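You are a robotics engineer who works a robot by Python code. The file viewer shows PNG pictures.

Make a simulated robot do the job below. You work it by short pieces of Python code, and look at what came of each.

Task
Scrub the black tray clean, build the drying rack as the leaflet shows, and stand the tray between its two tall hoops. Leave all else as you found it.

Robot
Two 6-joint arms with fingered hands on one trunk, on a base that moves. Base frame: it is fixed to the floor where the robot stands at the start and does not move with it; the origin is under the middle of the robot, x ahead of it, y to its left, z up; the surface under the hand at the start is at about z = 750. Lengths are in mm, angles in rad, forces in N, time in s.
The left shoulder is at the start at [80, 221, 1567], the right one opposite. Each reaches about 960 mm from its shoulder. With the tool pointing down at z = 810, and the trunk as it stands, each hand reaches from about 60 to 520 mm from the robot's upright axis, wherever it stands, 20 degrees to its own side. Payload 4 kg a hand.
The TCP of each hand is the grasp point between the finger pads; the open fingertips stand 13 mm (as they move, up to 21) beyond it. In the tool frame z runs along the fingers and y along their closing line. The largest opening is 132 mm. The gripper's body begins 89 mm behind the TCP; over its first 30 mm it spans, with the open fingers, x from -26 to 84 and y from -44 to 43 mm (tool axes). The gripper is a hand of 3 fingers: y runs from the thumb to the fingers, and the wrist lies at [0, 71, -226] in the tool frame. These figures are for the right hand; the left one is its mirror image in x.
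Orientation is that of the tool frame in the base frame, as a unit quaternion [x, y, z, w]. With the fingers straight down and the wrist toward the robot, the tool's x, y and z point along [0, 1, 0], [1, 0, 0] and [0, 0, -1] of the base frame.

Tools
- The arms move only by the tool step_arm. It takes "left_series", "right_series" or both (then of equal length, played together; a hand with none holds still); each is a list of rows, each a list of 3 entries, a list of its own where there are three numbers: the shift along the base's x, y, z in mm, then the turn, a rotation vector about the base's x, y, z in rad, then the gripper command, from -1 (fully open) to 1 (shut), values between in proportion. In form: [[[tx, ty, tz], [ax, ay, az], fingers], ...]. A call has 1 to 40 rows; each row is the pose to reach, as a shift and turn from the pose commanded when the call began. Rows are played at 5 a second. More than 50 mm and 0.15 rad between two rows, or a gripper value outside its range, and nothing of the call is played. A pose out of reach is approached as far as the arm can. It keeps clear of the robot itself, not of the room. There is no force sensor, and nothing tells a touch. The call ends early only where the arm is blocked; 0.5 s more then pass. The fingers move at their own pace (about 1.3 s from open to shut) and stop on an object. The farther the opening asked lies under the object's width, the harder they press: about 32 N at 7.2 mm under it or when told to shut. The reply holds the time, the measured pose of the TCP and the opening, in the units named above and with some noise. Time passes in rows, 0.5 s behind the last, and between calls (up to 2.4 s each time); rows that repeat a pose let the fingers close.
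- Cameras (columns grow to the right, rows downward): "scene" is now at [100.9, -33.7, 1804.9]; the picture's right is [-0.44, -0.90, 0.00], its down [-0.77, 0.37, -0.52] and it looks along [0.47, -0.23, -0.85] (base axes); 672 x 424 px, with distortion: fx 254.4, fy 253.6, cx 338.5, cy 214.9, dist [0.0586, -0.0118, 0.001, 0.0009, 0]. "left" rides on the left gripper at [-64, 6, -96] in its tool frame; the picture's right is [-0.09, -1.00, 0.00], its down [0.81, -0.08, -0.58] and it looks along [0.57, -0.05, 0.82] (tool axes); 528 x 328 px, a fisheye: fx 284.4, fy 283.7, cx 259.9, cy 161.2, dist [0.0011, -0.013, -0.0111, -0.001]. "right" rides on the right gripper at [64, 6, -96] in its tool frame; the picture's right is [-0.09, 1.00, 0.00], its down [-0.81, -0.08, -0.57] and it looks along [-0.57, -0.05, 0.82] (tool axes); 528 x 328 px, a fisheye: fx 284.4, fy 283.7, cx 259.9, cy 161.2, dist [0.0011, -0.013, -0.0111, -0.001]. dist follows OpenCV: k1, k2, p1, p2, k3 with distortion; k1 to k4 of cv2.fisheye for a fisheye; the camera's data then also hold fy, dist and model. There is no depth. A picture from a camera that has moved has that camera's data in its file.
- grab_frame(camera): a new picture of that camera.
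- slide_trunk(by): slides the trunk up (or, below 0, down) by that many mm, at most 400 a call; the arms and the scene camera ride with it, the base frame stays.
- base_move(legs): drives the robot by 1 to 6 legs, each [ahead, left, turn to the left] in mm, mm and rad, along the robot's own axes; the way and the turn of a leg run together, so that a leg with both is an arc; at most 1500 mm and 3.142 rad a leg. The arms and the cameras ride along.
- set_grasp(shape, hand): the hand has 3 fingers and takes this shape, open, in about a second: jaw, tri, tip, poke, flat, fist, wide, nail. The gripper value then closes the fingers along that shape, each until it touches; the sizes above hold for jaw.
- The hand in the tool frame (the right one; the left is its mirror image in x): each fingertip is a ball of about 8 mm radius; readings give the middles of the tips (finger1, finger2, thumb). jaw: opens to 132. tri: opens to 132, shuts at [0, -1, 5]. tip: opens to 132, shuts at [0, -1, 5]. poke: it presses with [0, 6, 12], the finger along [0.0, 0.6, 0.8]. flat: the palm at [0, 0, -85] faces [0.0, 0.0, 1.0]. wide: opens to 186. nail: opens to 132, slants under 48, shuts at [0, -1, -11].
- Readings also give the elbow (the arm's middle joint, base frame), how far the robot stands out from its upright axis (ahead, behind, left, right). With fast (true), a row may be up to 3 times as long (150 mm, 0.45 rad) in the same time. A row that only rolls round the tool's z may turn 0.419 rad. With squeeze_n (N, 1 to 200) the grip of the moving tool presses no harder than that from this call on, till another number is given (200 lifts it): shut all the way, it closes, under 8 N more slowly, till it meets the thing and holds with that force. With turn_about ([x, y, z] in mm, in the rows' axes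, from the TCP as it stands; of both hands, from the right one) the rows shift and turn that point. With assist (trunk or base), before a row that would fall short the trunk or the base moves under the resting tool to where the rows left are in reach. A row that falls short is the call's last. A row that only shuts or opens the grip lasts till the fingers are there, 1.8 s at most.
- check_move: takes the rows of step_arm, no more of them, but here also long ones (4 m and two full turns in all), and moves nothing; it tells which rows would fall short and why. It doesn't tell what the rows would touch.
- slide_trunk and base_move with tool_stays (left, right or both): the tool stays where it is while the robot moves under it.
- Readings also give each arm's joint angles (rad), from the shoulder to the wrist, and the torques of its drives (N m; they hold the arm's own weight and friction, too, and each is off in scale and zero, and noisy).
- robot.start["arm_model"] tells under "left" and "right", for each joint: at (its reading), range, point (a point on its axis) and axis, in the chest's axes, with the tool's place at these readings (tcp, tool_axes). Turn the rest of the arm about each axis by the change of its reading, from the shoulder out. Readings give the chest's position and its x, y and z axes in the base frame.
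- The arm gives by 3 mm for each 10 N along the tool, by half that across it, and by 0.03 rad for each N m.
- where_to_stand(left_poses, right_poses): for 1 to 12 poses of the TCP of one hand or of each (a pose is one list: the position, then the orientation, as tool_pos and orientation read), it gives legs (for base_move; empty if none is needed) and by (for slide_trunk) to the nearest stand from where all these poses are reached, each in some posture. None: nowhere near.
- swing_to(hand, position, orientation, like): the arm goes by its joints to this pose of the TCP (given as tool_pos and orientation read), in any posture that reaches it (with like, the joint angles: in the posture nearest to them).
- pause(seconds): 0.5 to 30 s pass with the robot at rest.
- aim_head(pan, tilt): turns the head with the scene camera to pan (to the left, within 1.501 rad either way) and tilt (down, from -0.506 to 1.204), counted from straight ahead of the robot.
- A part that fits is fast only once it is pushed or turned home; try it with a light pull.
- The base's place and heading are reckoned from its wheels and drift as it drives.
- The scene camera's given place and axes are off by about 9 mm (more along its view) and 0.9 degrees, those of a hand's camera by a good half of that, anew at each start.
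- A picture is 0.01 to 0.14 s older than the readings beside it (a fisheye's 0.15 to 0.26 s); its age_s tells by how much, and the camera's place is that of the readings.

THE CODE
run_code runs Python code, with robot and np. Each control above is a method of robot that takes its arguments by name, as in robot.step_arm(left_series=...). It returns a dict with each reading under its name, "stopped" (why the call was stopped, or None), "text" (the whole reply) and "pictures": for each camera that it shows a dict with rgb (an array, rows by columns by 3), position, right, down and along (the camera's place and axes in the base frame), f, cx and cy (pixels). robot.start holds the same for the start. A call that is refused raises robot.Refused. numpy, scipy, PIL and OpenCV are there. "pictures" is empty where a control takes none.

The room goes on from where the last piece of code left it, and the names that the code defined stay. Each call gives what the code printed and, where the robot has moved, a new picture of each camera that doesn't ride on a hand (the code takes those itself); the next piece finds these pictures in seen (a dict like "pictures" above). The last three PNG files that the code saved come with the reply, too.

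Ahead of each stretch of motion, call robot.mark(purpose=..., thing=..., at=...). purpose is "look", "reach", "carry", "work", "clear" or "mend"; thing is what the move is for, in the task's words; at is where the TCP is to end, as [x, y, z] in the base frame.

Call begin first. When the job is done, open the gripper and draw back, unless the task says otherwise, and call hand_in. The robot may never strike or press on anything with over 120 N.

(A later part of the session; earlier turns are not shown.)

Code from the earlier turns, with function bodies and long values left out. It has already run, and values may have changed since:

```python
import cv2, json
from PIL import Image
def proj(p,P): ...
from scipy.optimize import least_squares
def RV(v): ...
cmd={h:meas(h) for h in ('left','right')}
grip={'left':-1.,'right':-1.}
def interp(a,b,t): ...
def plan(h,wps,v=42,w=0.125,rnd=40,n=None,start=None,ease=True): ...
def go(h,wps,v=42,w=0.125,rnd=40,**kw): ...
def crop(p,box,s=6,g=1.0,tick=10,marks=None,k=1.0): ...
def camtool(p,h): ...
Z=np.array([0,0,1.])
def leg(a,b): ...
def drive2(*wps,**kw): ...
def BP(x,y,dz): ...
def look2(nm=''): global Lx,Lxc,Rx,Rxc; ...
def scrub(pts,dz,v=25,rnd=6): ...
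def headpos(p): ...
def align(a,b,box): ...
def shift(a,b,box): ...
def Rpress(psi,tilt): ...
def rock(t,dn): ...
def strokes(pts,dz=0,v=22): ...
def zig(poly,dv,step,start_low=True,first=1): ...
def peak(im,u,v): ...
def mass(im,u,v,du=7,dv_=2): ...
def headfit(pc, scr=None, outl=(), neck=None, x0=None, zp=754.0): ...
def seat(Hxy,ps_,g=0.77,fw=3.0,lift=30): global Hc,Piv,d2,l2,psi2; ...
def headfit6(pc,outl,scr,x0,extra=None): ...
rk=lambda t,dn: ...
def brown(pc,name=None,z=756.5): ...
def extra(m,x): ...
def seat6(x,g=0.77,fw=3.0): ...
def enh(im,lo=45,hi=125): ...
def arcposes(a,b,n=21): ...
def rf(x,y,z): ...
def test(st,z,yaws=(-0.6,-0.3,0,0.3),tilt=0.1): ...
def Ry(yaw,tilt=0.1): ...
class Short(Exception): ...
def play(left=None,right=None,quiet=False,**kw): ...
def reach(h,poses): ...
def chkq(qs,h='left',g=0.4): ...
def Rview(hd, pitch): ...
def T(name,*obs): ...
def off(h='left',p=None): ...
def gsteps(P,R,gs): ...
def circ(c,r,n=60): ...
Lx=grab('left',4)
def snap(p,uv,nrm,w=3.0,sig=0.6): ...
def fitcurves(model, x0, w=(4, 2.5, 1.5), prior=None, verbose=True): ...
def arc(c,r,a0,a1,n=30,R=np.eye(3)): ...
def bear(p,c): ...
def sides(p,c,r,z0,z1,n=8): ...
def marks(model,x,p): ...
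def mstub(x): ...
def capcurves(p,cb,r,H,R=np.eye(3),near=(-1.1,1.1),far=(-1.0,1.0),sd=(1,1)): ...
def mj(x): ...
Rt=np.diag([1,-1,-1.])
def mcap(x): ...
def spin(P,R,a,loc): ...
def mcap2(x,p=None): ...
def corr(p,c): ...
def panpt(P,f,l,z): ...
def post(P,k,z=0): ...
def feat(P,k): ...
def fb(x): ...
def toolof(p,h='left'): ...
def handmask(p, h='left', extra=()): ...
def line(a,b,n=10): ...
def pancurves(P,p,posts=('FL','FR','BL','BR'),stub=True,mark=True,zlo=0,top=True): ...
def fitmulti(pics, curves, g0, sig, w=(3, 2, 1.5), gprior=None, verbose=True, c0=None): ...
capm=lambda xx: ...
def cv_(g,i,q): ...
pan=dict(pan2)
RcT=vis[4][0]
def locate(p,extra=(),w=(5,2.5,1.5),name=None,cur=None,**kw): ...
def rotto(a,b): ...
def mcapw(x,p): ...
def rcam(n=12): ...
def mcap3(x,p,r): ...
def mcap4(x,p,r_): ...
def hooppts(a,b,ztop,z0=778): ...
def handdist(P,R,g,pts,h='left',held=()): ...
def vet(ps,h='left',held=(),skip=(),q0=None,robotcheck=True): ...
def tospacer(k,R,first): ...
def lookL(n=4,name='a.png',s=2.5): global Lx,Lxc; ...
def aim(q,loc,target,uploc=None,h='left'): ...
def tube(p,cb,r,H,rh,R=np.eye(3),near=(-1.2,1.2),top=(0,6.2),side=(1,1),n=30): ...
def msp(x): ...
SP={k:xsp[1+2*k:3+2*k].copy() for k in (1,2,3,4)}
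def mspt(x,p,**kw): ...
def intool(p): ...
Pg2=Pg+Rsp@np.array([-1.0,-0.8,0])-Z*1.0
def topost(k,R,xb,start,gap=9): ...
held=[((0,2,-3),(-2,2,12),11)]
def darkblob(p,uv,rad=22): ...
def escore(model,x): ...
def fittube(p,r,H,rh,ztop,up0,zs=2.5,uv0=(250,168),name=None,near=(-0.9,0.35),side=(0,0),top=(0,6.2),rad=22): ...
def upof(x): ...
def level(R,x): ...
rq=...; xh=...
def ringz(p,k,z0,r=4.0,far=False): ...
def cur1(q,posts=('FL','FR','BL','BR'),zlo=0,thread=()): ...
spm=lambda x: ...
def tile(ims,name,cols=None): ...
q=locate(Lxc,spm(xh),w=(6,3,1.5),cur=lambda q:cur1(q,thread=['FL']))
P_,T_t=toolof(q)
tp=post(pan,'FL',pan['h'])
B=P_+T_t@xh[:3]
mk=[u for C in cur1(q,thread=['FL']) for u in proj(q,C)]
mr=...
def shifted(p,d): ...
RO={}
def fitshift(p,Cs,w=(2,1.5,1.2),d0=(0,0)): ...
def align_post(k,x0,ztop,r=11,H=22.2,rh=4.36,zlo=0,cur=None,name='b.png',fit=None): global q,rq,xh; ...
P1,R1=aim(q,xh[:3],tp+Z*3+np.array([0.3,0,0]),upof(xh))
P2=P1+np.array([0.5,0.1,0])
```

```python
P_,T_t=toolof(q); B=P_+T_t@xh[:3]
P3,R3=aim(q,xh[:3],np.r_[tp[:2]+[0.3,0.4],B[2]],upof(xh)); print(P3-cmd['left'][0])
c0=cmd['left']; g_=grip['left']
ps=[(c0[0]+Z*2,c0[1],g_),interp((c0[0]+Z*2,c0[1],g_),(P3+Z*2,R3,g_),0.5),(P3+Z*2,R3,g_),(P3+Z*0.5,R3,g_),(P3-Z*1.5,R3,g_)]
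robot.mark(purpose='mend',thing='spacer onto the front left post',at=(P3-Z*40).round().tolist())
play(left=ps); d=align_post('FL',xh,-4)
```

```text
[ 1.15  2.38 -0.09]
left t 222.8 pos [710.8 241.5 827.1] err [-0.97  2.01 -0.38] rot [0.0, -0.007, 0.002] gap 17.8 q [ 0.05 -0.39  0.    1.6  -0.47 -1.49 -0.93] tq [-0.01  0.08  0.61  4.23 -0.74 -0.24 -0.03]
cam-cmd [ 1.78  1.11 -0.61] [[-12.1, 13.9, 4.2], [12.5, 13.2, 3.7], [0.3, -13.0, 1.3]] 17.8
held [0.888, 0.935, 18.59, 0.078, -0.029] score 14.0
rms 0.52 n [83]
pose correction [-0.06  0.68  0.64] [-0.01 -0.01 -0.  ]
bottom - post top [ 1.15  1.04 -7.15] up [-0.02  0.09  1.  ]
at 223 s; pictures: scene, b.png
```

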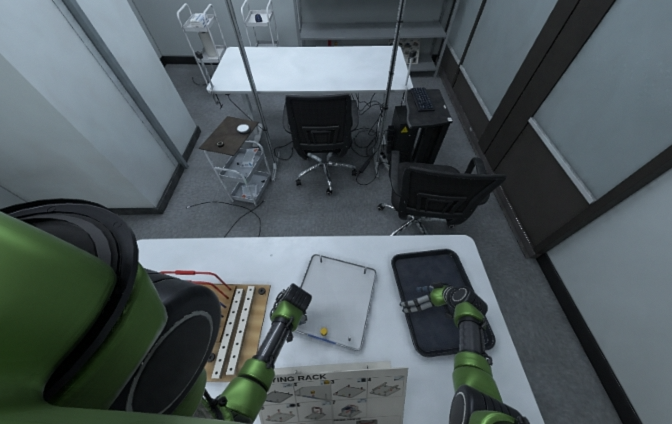

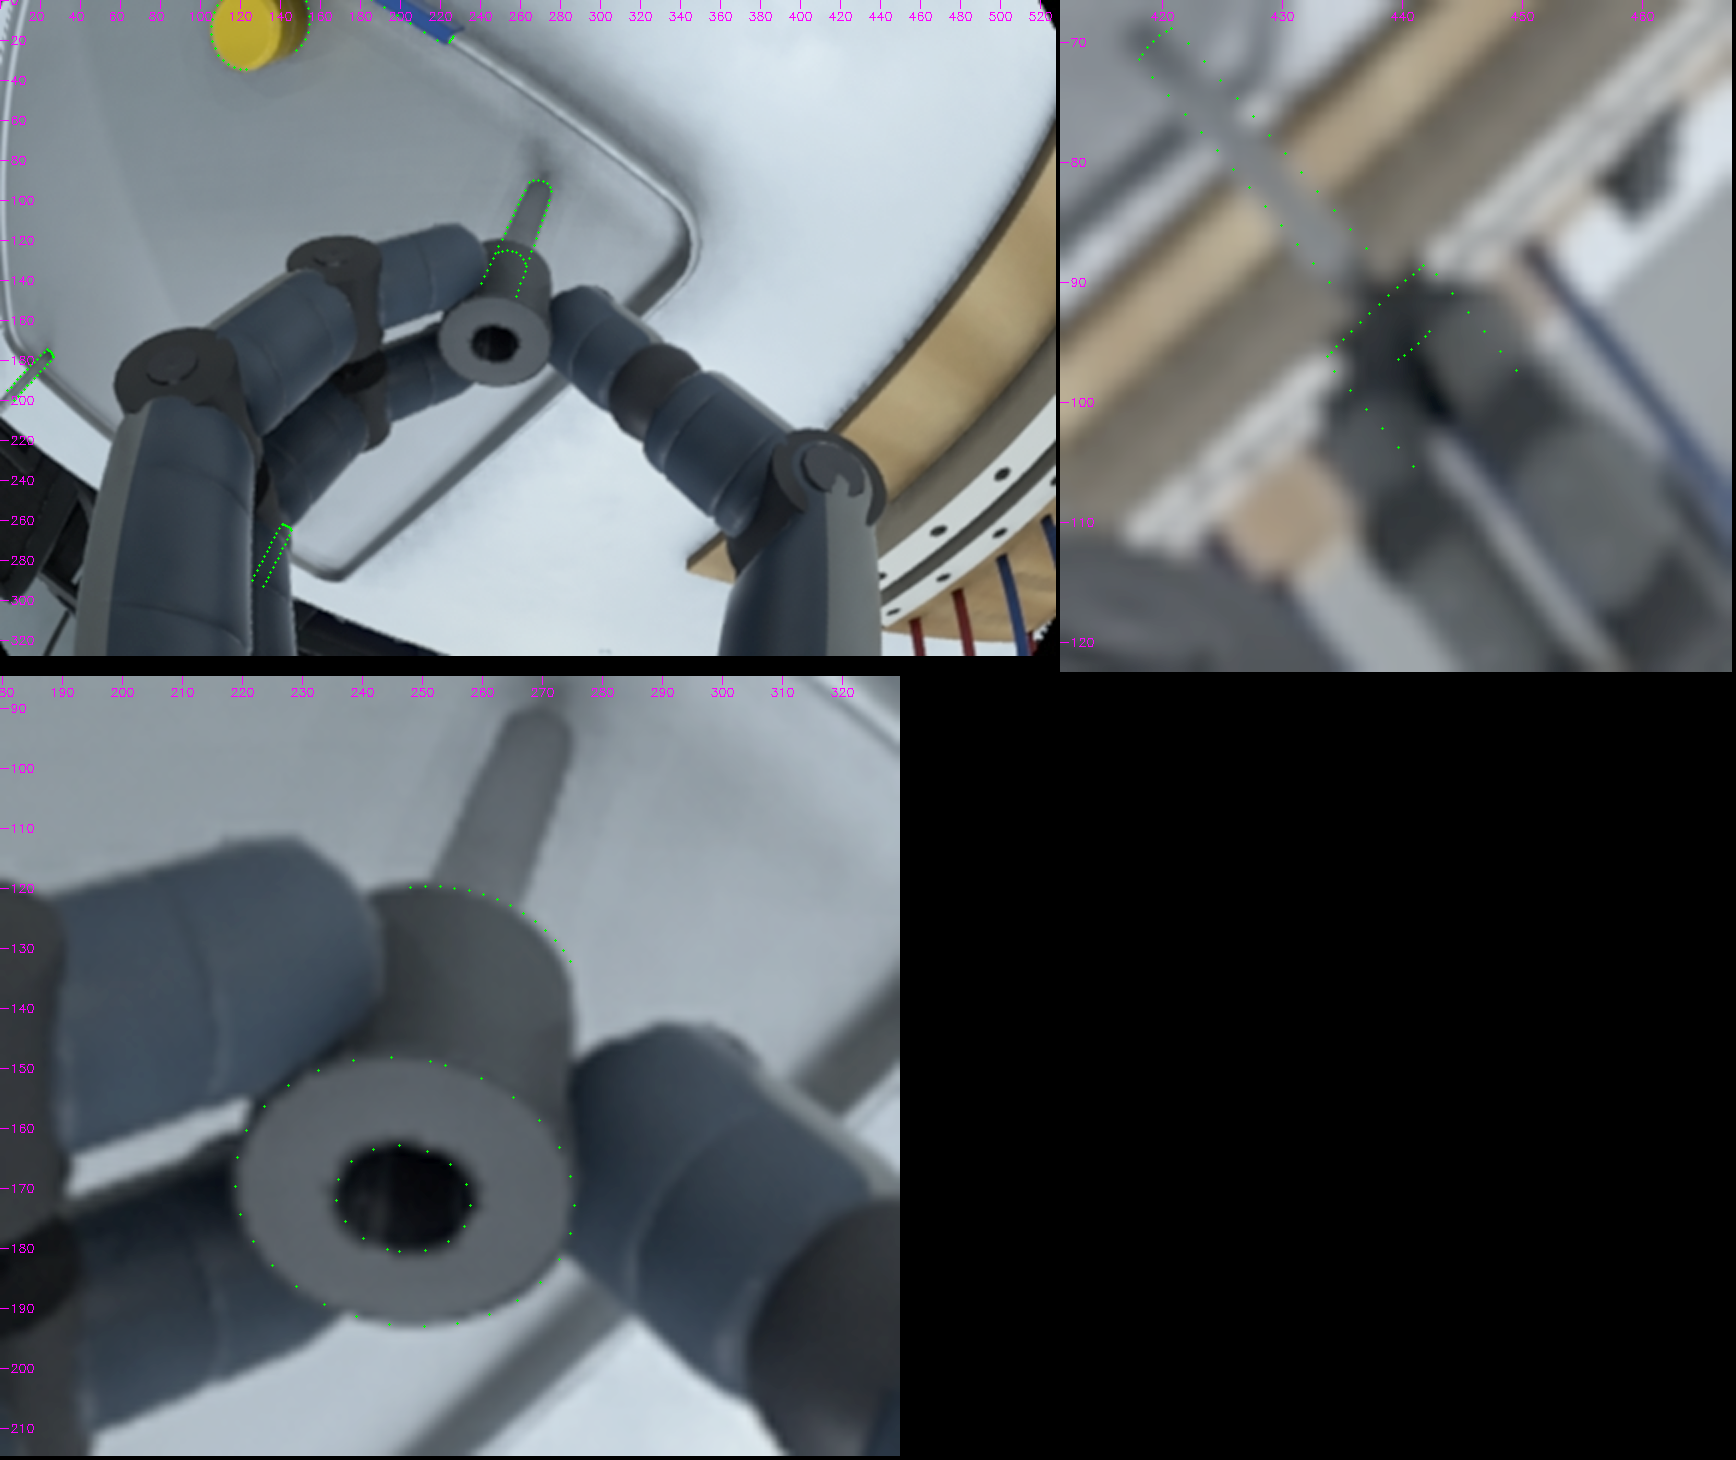

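```python
BIAS=np.array([1.1,-0.5,0])   # tool frame: measured minus true for a held tube
P_,T_t=toolof(q); B=P_+T_t@xh[:3]; bw=T_t@BIAS
P4,R4=aim(q,xh[:3],np.r_[tp[:2]+bw[:2],B[2]-10],upof(xh)); print(P4-cmd['left'][0])
dz=(B[2]-10)-(pan['z0']+9); P5=P4-Z*dz
ps=plan('left',[(P4,R4),(P5,R4)],v=10,w=0.05,rnd=3)
ps+=[(P5,R4,0.6),(P5+Z*1,R4,0.45),(P5+Z*6,R4,0.45)]
robot.mark(purpose='work',thing='spacer onto the front left post',at=P5.round().tolist())
play(left=ps); lookL(name=None); rq=rcam()
Rsp=Ry(0.3,0.1)
ps=plan('left',tospacer(3,Rsp,[(cmd['left'][0]+Z*75+np.array([8,5,0]),None,0.45)]),v=45,rnd=50); ok=vet(ps,skip=['postFL'])
tile([crop(Lx,(130,60,400,260),4,.85,20),crop(rq,(400,50,460,110),12,.6,10)],'a.png')
```

```text
[ 0.14 -1.94 -9.7 ]
left t 225.9 pos [712.2 240.2 789.1] err [ 0.29  2.65 -2.34] rot [-0.002, -0.004, 0.004] gap 36.8 q [-0.05 -0.31  0.    1.4  -0.51 -1.49 -0.79] tq [ 0.27  0.92  0.52  4.34 -0.43 -0.33 -0.08]
cam-cmd [ 0.82  1.63 -2.67] [[-11.7, 26.4, 4.7], [12.0, 25.4, 4.4], [-0.2, -25.4, 4.2]] 36.8
left rows 15 worst err 0.0 max jump 0.2 end [ 1.65  0.02  0.    1.2  -0.43 -0.6  -2.34] min [-0.05 -0.39  0.    1.2  -0.7  -1.65 -2.43] max [ 1.65  0.02  0.    1.82 -0.36 -0.6  -0.83]
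  leaf 61 arms 259 {'hoop0': (16, 13), 'hoop1': (27, 7)} every row is in reach
at 226 s; pictures: scene, a.png
```

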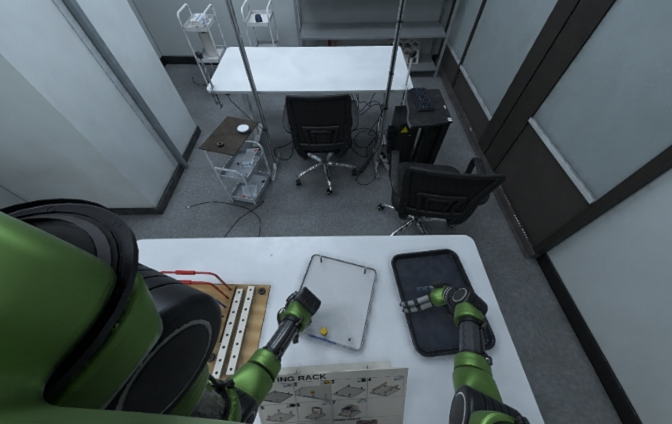

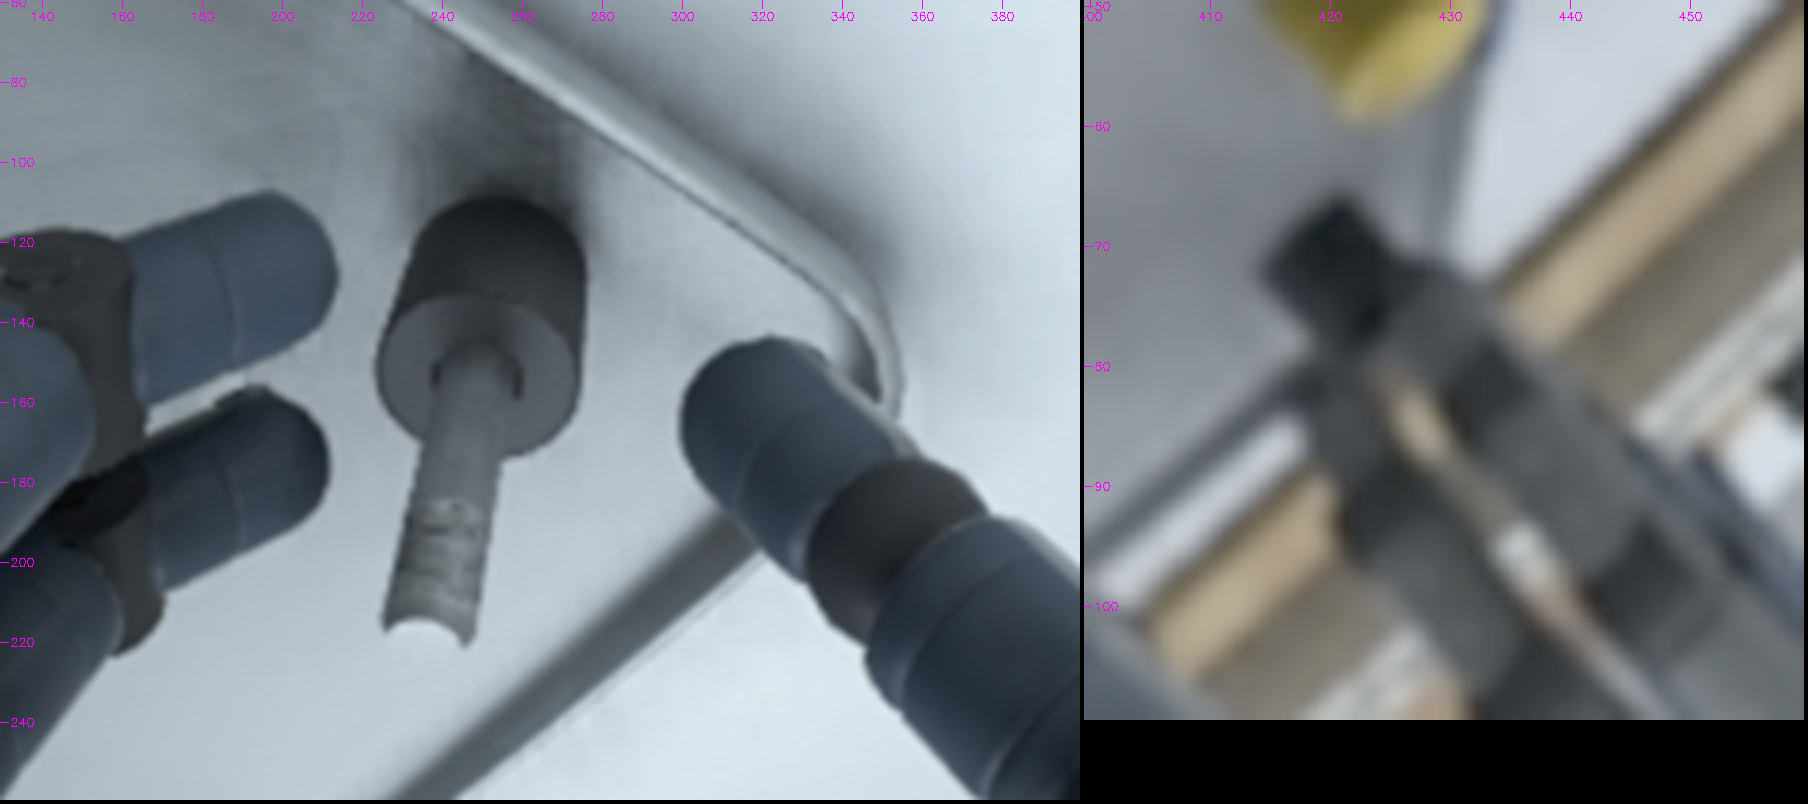

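```python
seatFL=Lxc
Pg=Pg2+np.r_[SP[3]-SP[4],0]; PgOff=Pg2-np.r_[SP[4],0]
wp=tospacer(3,Rsp,[(cmd['left'][0]+Z*75+np.array([8,5,0]),None,0.45)]); wp[-1]=(Pg+Z*26,Rsp,0.53)
ps=plan('left',wp,v=45,rnd=50)+[(Pg+Z*d_,Rsp,0.53) for d_ in (13,4,0)]
if vet(ps,skip=['postFL']):
    robot.mark(purpose='reach',thing='spacer 2 of 4',at=Pg.round().tolist())
    play(left=ps); lookL(name=None); Pc,Tc=camtool(Lx,'left'); up=Tc.T@Z
    xa,im=fittube(Lx,11,22.2,4.36,-2.5,up,near=(-1.2,1.2),side=(1,1),name='a.png'); print('axis at ball level',xa[:3]+upof(xa)*(xa[2]-4.5))
```

```text
left rows 19 worst err 0.0 max jump 0.19 end [ 1.64  0.12  0.    0.92 -0.6  -0.43 -2.14] min [-0.05 -0.39  0.    0.92 -0.71 -1.65 -2.44] max [ 1.64  0.12  0.    1.82 -0.35 -0.43 -0.83]
  leaf 60 arms 258 {'hoop0': (15, 13), 'hoop1': (28, 9)} every row is in reach
left t 230.2 pos [589.  676.5 778.6] err [-0.91  2.18  0.54] rot [-0.0, -0.005, -0.003] gap 31.0 q [ 1.66  0.13  0.    0.9  -0.57 -0.42 -2.17] tq [-0.46  6.27  0.6   3.07 -0.06  0.19 -0.03]
cam-cmd [ 0.35  3.07 -0.01] [[-11.6, 22.8, 4.5], [12.1, 23.4, 5.4], [0.0, -24.9, 3.4]] 31.0
held [-1.362, 2.255, 19.344, 0.023, -0.101] score 13.7
axis at ball level [0.13 2.59 4.58]
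at 230 s; pictures: scene, a.png
```

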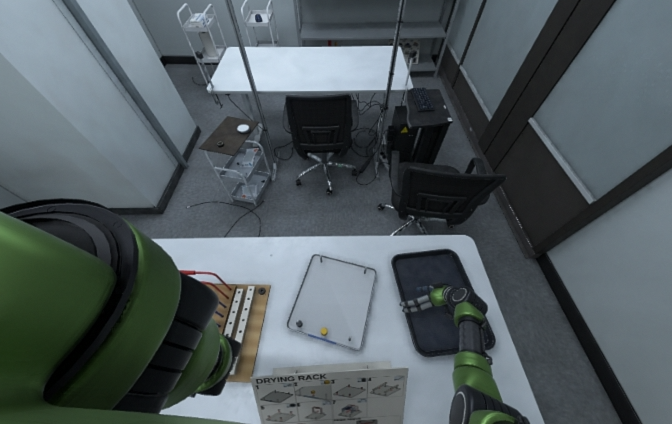

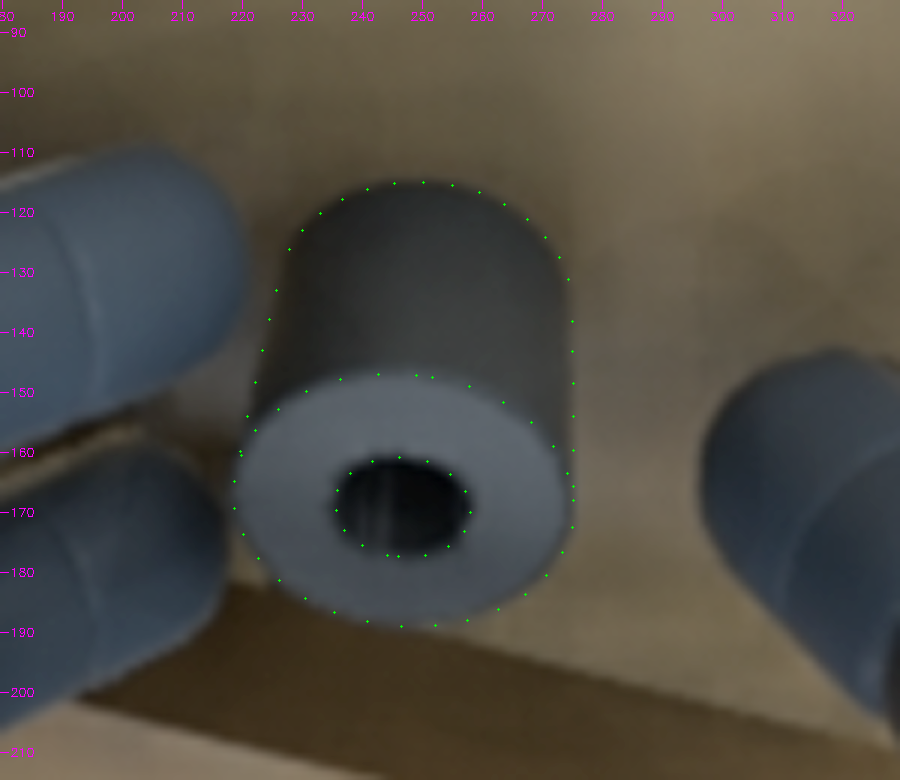

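```python
Pg2=Pg+Rsp@np.array([-0.3,0.6,0])
play(left=gsteps(Pg2,Rsp,[0.62,0.85]),squeeze_n=10); lookL(name=None)
xb,im=fittube(Lx,11,22.2,4.36,-3,up,name='a.png')
for yaw in (0.3,0.6,0.9):
    Rl=level(RV([0,0,yaw-0.3])@Rsp,xb); ps=plan('left',topost('FR',Rl,xb,Pg2),v=44,rnd=50); vet(ps+[(ps[-1][0]-Z*60,Rl,0.5)],held=held,skip=['postFR'])
```

```text
left t 232.1 pos [589.3 676.2 777. ] err [-0.5   2.54 -1.03] rot [-0.004, -0.004, -0.001] gap 18.4 q [ 1.66  0.12  0.    0.9  -0.58 -0.42 -2.16] tq [-0.15  7.54  0.6   4.56 -0.21  0.34 -0.05]
cam-cmd [ 1.11  3.65 -1.15] [[-12.0, 15.2, 3.3], [11.4, 14.9, 4.1], [-0.3, -13.8, 2.4]] 18.4
held [-0.761, 1.008, 17.382, 0.061, -0.093] score 12.9
left rows 22 worst err 0.0 max jump 0.29 end [-0.8  -0.04  0.    1.12 -0.19 -1.71 -0.13] min [-0.8  -0.4   0.    1.07 -0.71 -1.99 -2.44] max [ 1.64  0.06  0.    1.83 -0.19 -0.51 -0.13]
  leaf 23 arms 121 {'hoop0': (18, 1), 'hoop1': (23, 6)} every row is in reach
left rows 22 worst err 5.7 max jump 0.29 end [-0.75 -0.01  0.    1.1  -0.05 -1.73  0.09] min [-0.75 -0.38  0.    1.07 -0.71 -2.   -2.44] max [ 1.64  0.06  0.    1.83 -0.05 -0.51  0.09]
  leaf 29 arms 130 {'hoop0': (18, 1), 'hoop1': (23, 6)} left hand would fall short: row 19 (row 19: joint 5 at its end (1 is at the shoulder); short by 31.0 mm and 0.017 rad; another posture of the arm reaches the last pose; with assist the robot looks for a place from which the rows a
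left rows 22 worst err 9.8 max jump 0.29 end [-0.7  -0.    0.    1.09  0.1  -1.72  0.31] min [-0.7  -0.37  0.    1.07 -0.71 -2.   -2.44] max [ 1.64  0.06  0.    1.83  0.11 -0.51  0.34]
  leaf 38 arms 140 {'hoop0': (18, 1), 'hoop1': (23, 6)} left hand would fall short: row 17, 18, 19 (row 17: joint 5 at its end (1 is at the shoulder); short by 22.0 mm and 0.035 rad; another posture of the arm reaches the last pose; with assist the robot looks for a place from which th
at 232 s; pictures: scene, a.png
```

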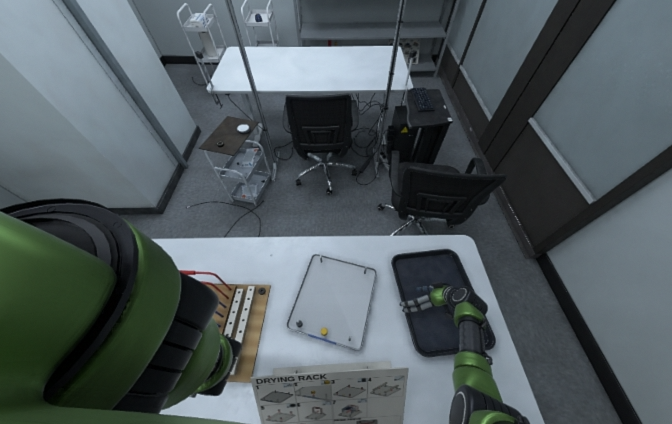

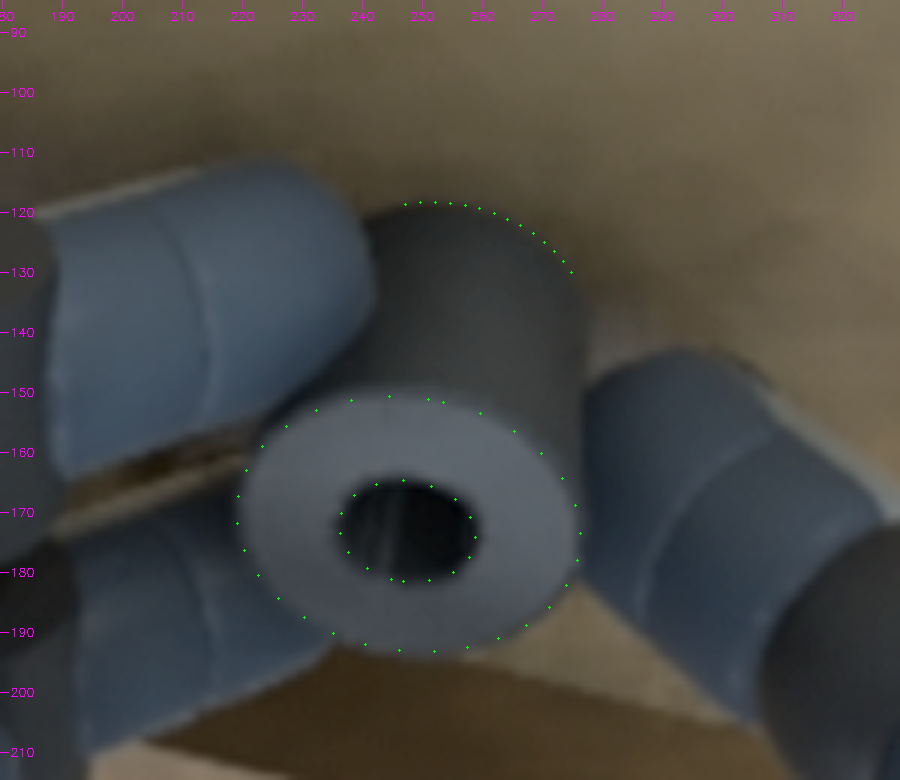

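```python
def topost(k,R,xb,start,gap=9,via=()):
    Pe=post(pan,k,pan['h']+gap)-R@(xb[:3]-BIAS)-np.array([1.5,1.2,-1])
    mid=[(np.array([690,515,928.]),Ry(0.45,0.1)),(np.array([765,380,905.]),Ry(0.45,0.1))]+list(via)
    return [(np.r_[start[:2]+[2,-6],930],None)]+mid+[(Pe+Z*16,R),(Pe,R)]
Rl=level(RV([0,0,0.1])@Rsp,xb); ps=plan('left',topost('FR',Rl,xb,Pg2,via=[(np.array([745,200,872.]),Rl)]),v=44,rnd=50)
ps[-1:]=[interp(ps[-2],ps[-1],0.7),ps[-1]]
if vet(ps+[(ps[-1][0]-Z*48,Rl,0.5)],held=held,skip=['postFR']):
    robot.mark(purpose='carry',thing='spacer onto the front right post',at=(ps[-1][0]-Z*48).round().tolist())
    play(left=ps); d=align_post('FR',xb,-3,zlo=dict(FL=22,FR=0,BL=0,BR=0))
```

```text
left rows 23 worst err 0.0 max jump 0.22 end [-0.79 -0.05  0.    1.19 -0.14 -1.76 -0.06] min [-0.79 -0.34  0.    1.07 -0.71 -1.96 -2.44] max [ 1.64  0.06  0.    1.82 -0.14 -0.51 -0.06]
  leaf 26 arms 123 {'hoop0': (18, 1), 'hoop1': (23, 6)} every row is in reach
left t 237.0 pos [673.2  44.2 843. ] err [-1.56  2.9  -1.26] rot [0.002, -0.004, 0.002] gap 15.8 q [-0.79 -0.13  0.    1.42 -0.15 -1.92 -0.07] tq [ 0.19  4.59  0.57  4.35 -0.07 -0.31 -0.07]
cam-cmd [ 0.3   2.95 -1.69] [[-11.9, 13.5, 4.2], [12.0, 13.0, 4.4], [-0.2, -14.5, 2.9]] 15.8
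held [0.354, 0.942, 18.444, 0.017, -0.084] score 14.0
rms 0.62 n [121]
pose correction [-0.46  0.39  1.08] [-0.   -0.01 -0.  ]
bottom - post top [1.13 2.96 8.93] up [-0.04  0.04  1.  ]
at 237 s; pictures: scene, b.png
```

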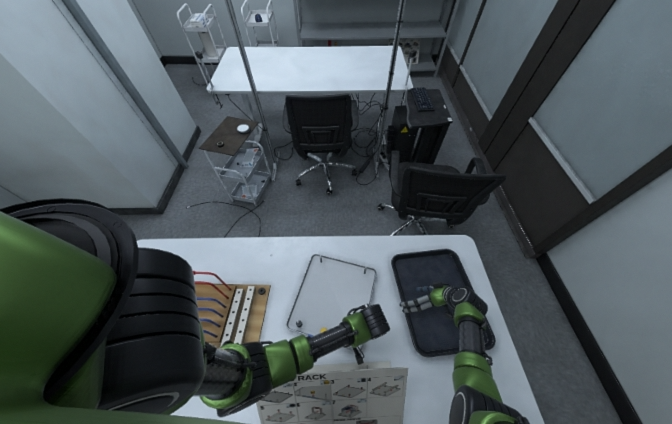

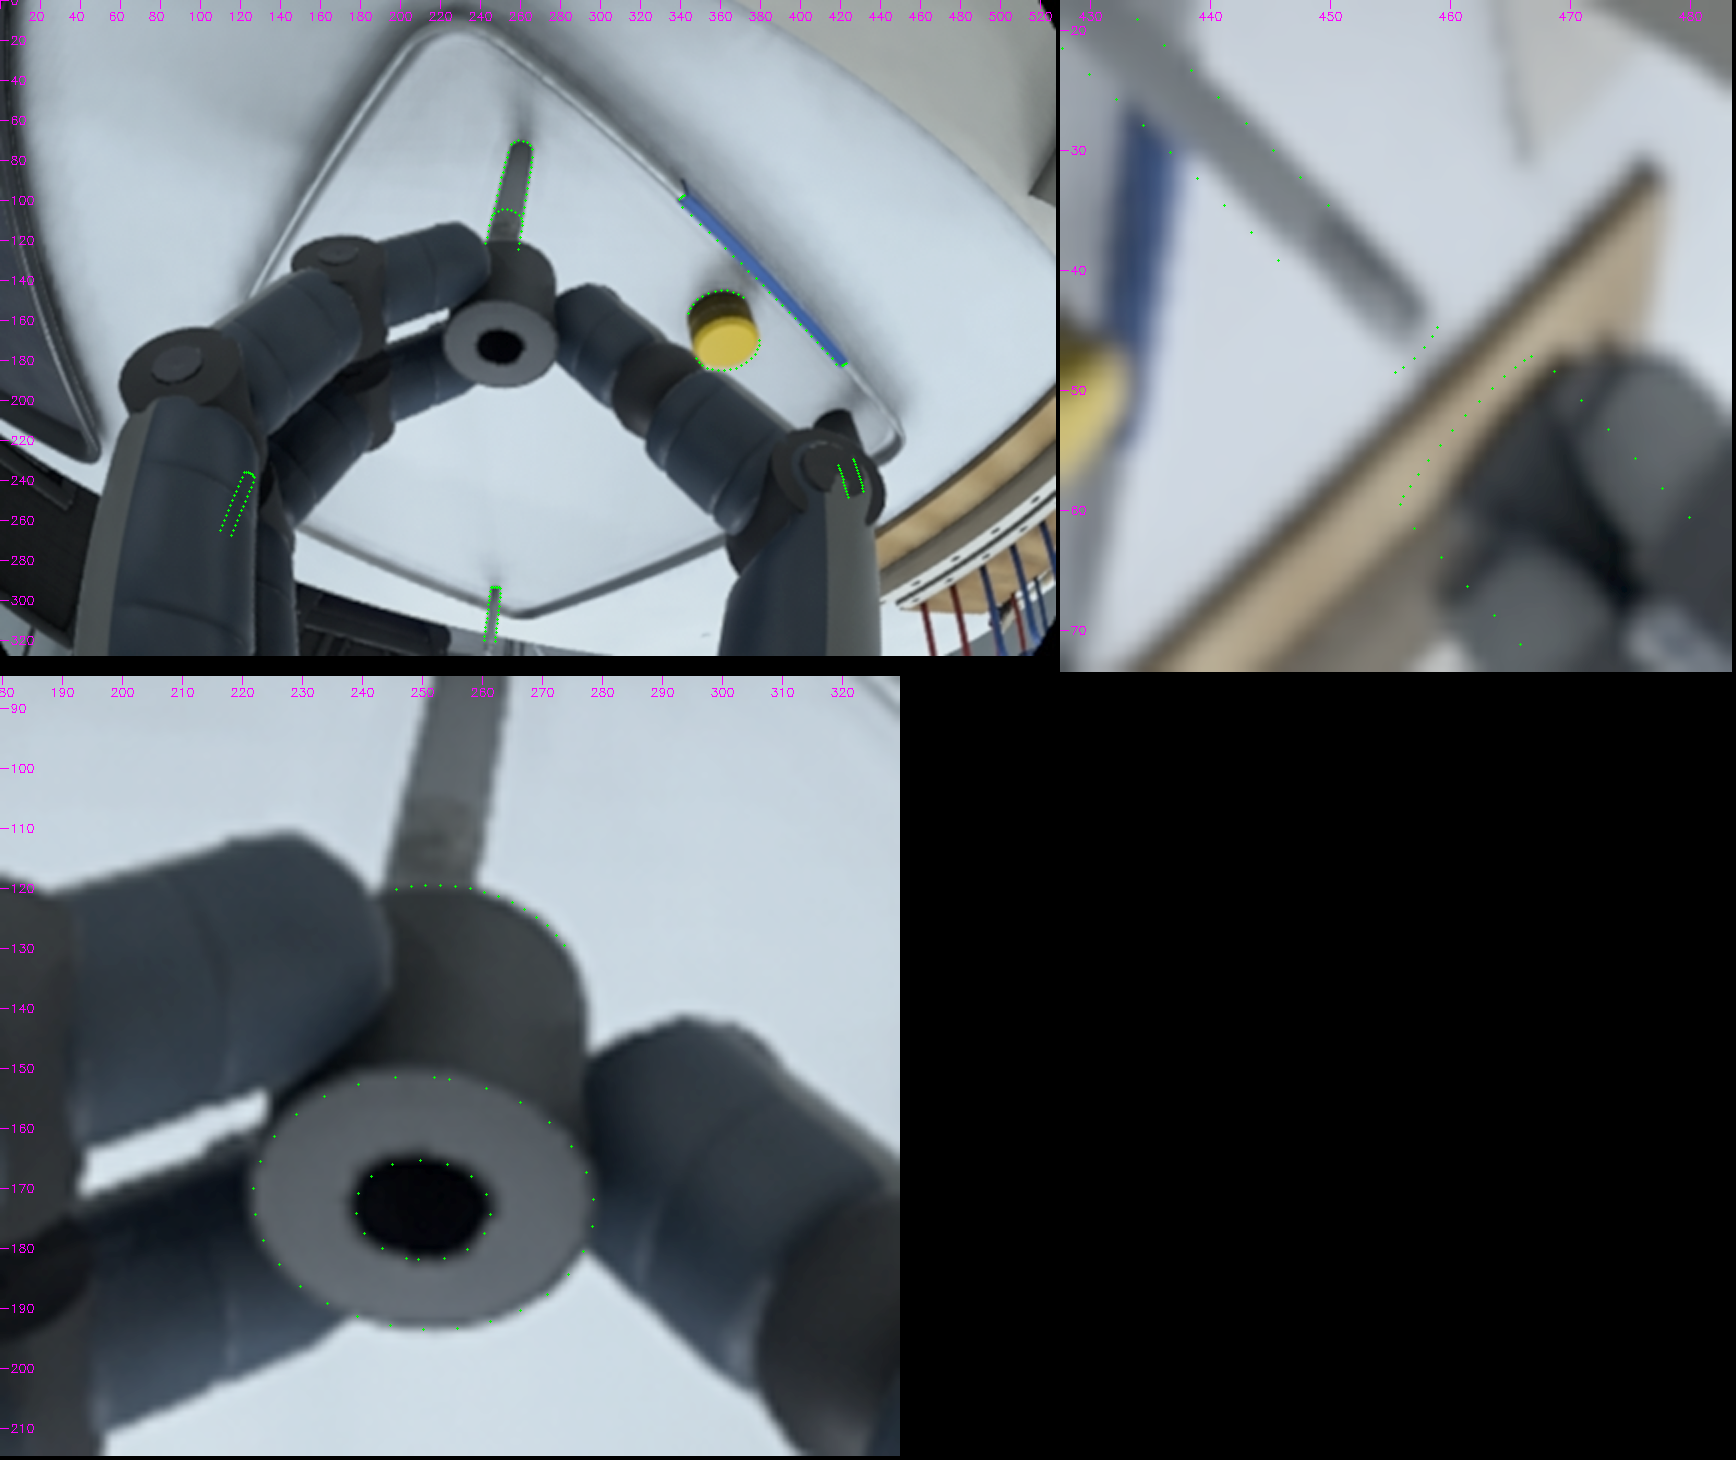

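```python
def sidefix(k,r=11,zlo=0,sideh=(1,6),d0=None,name='b.png',ztop=55):
    global xh
    rq0=rcam(); c=post(pan,k); b=bear(rq0,c); P_,T_t=toolof(q); B=P_+T_t@xh[:3]; Rw=T_t@RV([xh[3],xh[4],0])@Rt
    Cp=sides(rq0,c,4,c[2]+zlo+3,c[2]+ztop,24)+[arc(c+Z*58.5,3.5,b+2.1,b+4.2,8)]+([arc(c,4,b-1,b+1,8)] if zlo==0 else [])
    dp=fitshift(rq0,Cp,w=(2,1.5,1.2)); r1=shifted(rq0,dp); v=B-q['position']; v/=np.linalg.norm(v)
    def cv(s):
        Bn=B-v*s; a=np.arccos(r/np.linalg.norm((rq0['position']-Bn)[:2]))
        return [arc(Bn,r,b-1.25,b+1.25,16,Rw@RV([0,0,-np.arctan2(Rw[1,0],Rw[0,0])]))]+[line(Bn+r*np.array([np.cos(b+t*a),np.sin(b+t*a),0])+Z*sideh[0],Bn+r*np.array([np.cos(b+t*a),np.sin(b+t*a),0])+Z*sideh[1],5) for t in (1,-1)]
    ss=np.arange(-3,7.1,0.5); sc=[escore(lambda s:[(r1,C) for C in cv(s)],s) for s in ss]
    s=fitcurves(lambda x:[(r1,C) for C in cv(x[0])],[ss[int(np.argmax(sc))] if d0 is None else d0],w=(1.5,1.2),verbose=False)[0]
    dd=fitshift(r1,cv(s),w=(1.2,1.2)); print('post shift',dp,'nearer by',round(s,2),'left over px',dd,'=> bottom - top',B-v*s-post(pan,k,pan['h']))
    u,w_=proj(r1,post(pan,k,pan['h']))[0]
    Image.fromarray(crop(r1,(u-25,w_-25,u+25,w_+25),16,.6,10,marks=[p for C in Cp+cv(s) for p in proj(r1,C)])).save(name)
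    return xh[:3]-T_t.T@v*s
xt=sidefix('FR')
```

```text
post shift [ 1.12 -0.3 ] nearer by 0.71 left over px [ 0.68 -0.72] => bottom - top [0.73 2.82 9.5 ]
at 237 s; pictures: b.png
```

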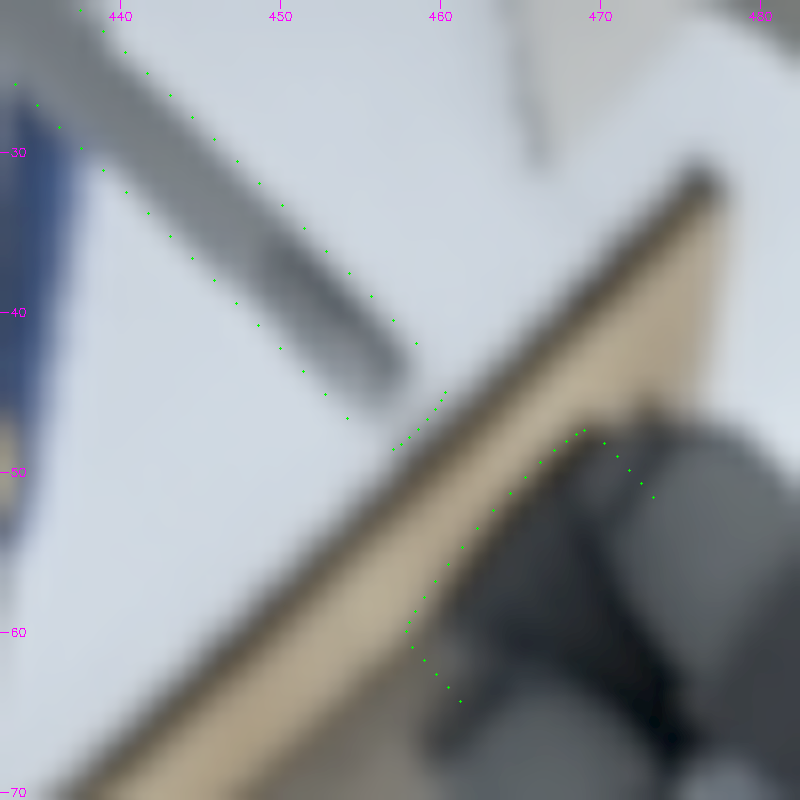

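```python
BIAS=np.array([1.35,-0.4,1.9])
def true_off(k):
    P_,T_t=toolof(q); o=P_+T_t@(xh[:3]-BIAS)-post(pan,k,pan['h']); print('estimated true offset',o); return o
def topost_top(k,gap):
    return aim(q,xh[:3]-BIAS,post(pan,k,pan['h']+gap),upof(xh))
true_off('FR'); P1,R1=topost_top('FR',3.0); print(P1-cmd['left'][0])
robot.mark(purpose='carry',thing='spacer onto the front right post',at=P1.round().tolist())
go('left',[(P1+Z*3,R1),(P1,R1)],v=4.5,rnd=1.5,w=0.05)
d=align_post('FR',xh,-3,zlo=dict(FL=22,FR=0,BL=0,BR=0)); o=true_off('FR')
```

```text
estimated true offset [-0.18  2.1  10.7 ]
[ 0.78 -2.73 -7.59]
left t 238.1 pos [673.8  41.4 835.8] err [-1.74  2.83 -0.87] rot [0.001, -0.0, 0.002] gap 15.8 q [-0.79 -0.08  0.    1.33 -0.14 -1.94 -0.09] tq [-0.58  5.16  0.57  4.24 -0.07 -0.34 -0.02]
cam-cmd [ 0.36  1.64 -2.41] [[-11.9, 13.5, 4.2], [12.0, 13.0, 4.4], [-0.2, -14.5, 2.9]] 15.8
held [0.572, 0.435, 18.334, 0.049, -0.06] score 14.0
rms 0.45 n [99]
pose correction [-0.1   0.44  0.63] [-0.   -0.01 -0.  ]
bottom - post top [1.56 0.24 0.06] up [-0.01 -0.04  1.  ]
estimated true offset [ 0.32 -0.69  1.85]
at 238 s; pictures: scene, b.png
```

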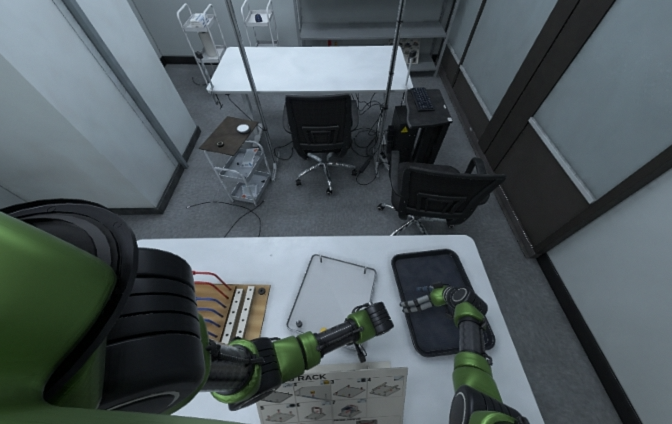

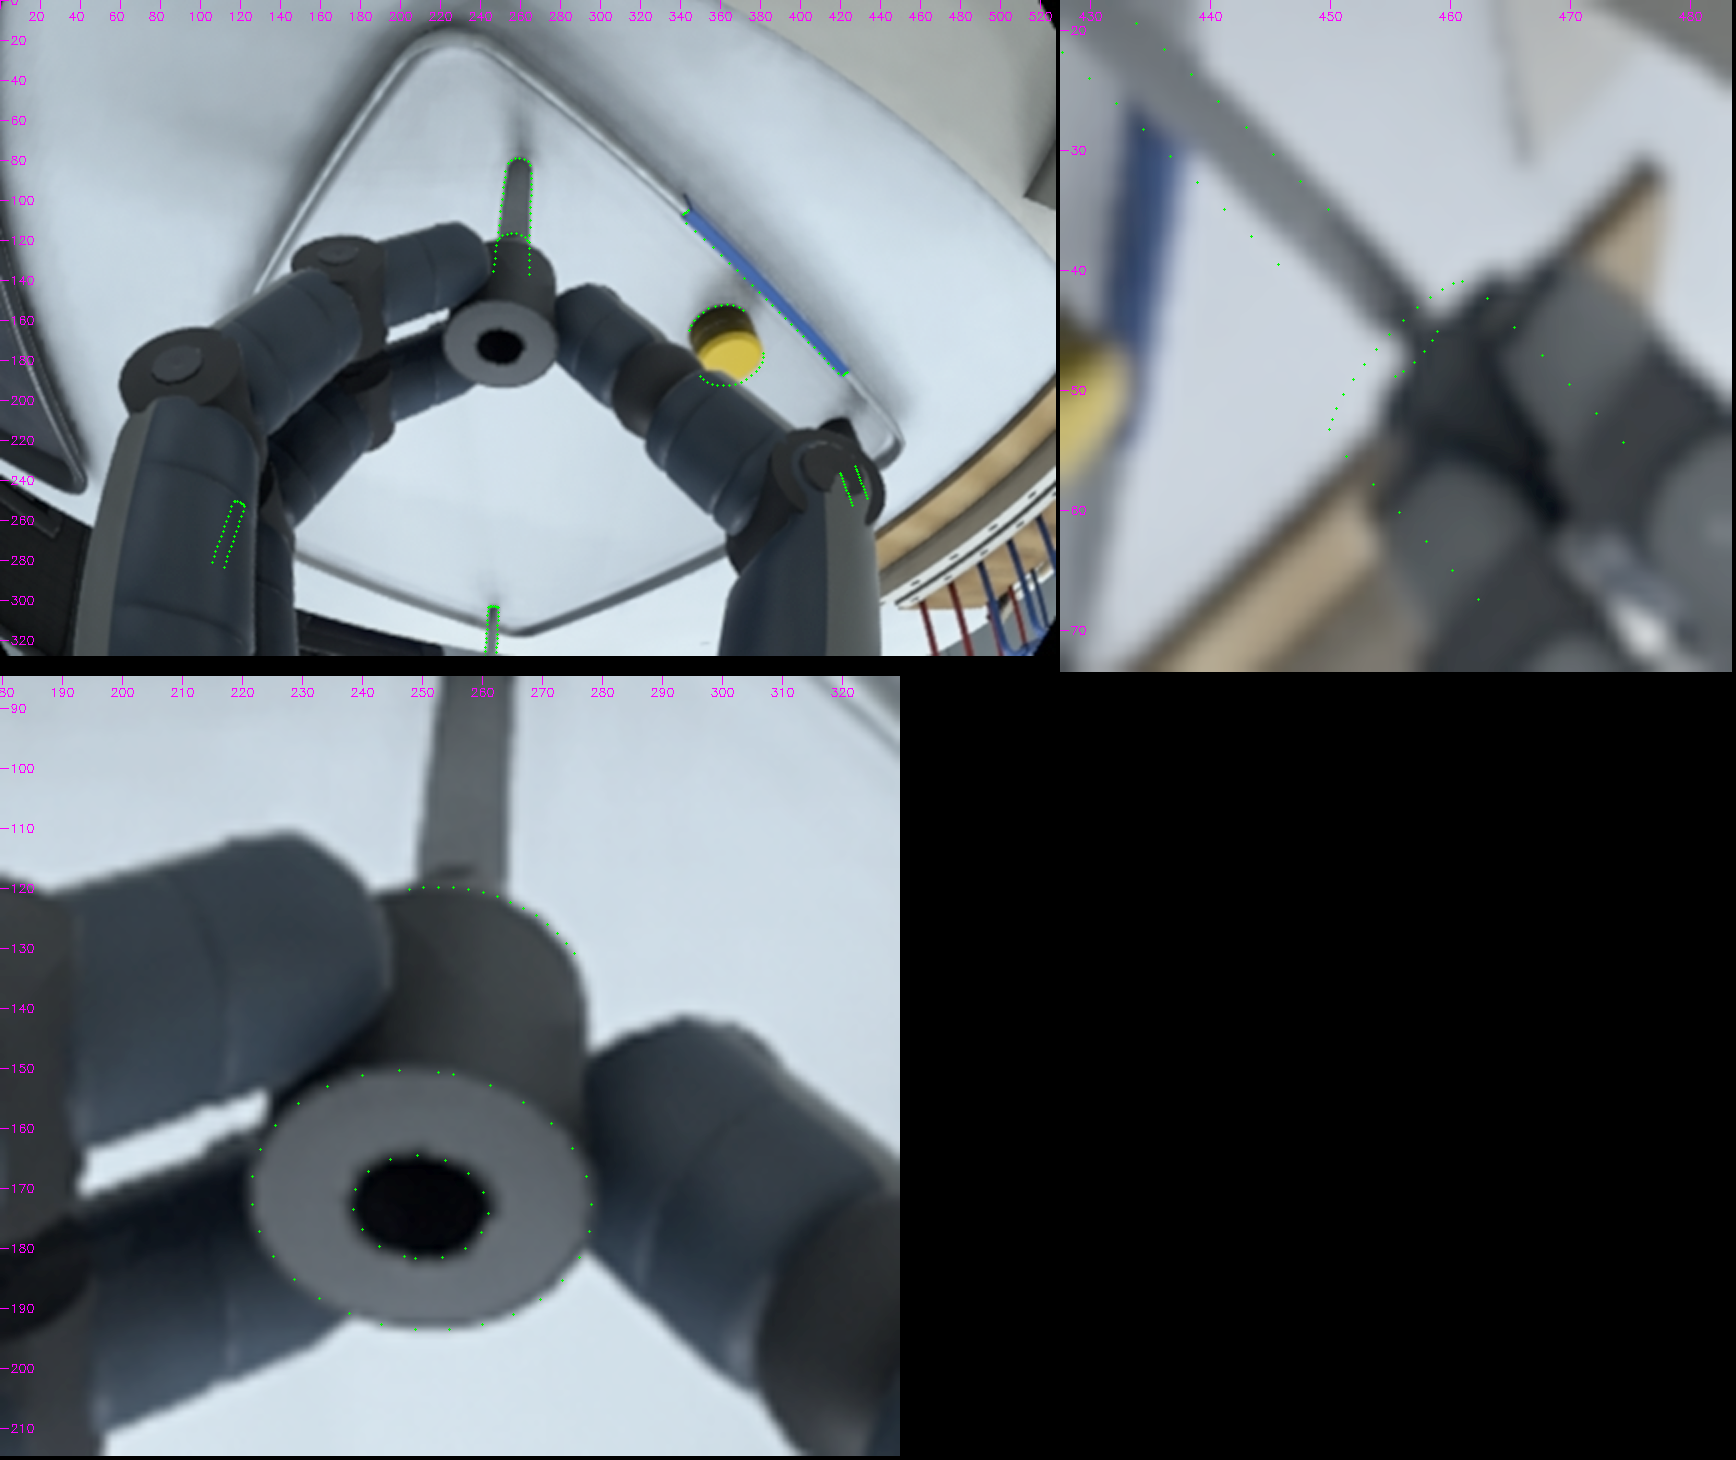

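```python
P2=P1+np.array([-0.4,0.7,0]); g_=grip['left']
robot.mark(purpose='work',thing='spacer onto the front right post',at=(P2-Z*46).round().tolist())
play(left=[(P2-Z*d_,R1,g_) for d_ in (0.7,2.2,4,6,8.5)])
d=align_post('FR',xh,-3,zlo=dict(FL=22,FR=0,BL=0,BR=0)); o=true_off('FR')
```

```text
left t 239.4 pos [673.9  40.5 826.8] err [-1.24  1.23 -1.37] rot [0.001, -0.002, 0.002] gap 15.8 q [-0.79 -0.07  0.    1.3  -0.14 -1.91 -0.09] tq [-0.07  5.2   0.56  4.13 -0.03 -0.35 -0.06]
cam-cmd [ 0.4   2.77 -0.64] [[-11.9, 13.5, 4.2], [12.0, 13.0, 4.4], [-0.2, -14.5, 2.9]] 15.8
held [0.697, 0.464, 18.321, 0.048, -0.05] score 14.0
rms 0.33 n [86]
pose correction [-0.14 -0.77 -0.42] [-0.   -0.01 -0.  ]
bottom - post top [ 1.23  0.9  -7.72] up [-0.02 -0.04  1.  ]
estimated true offset [-0.01 -0.03 -5.92]
at 239 s; pictures: scene, b.png
```

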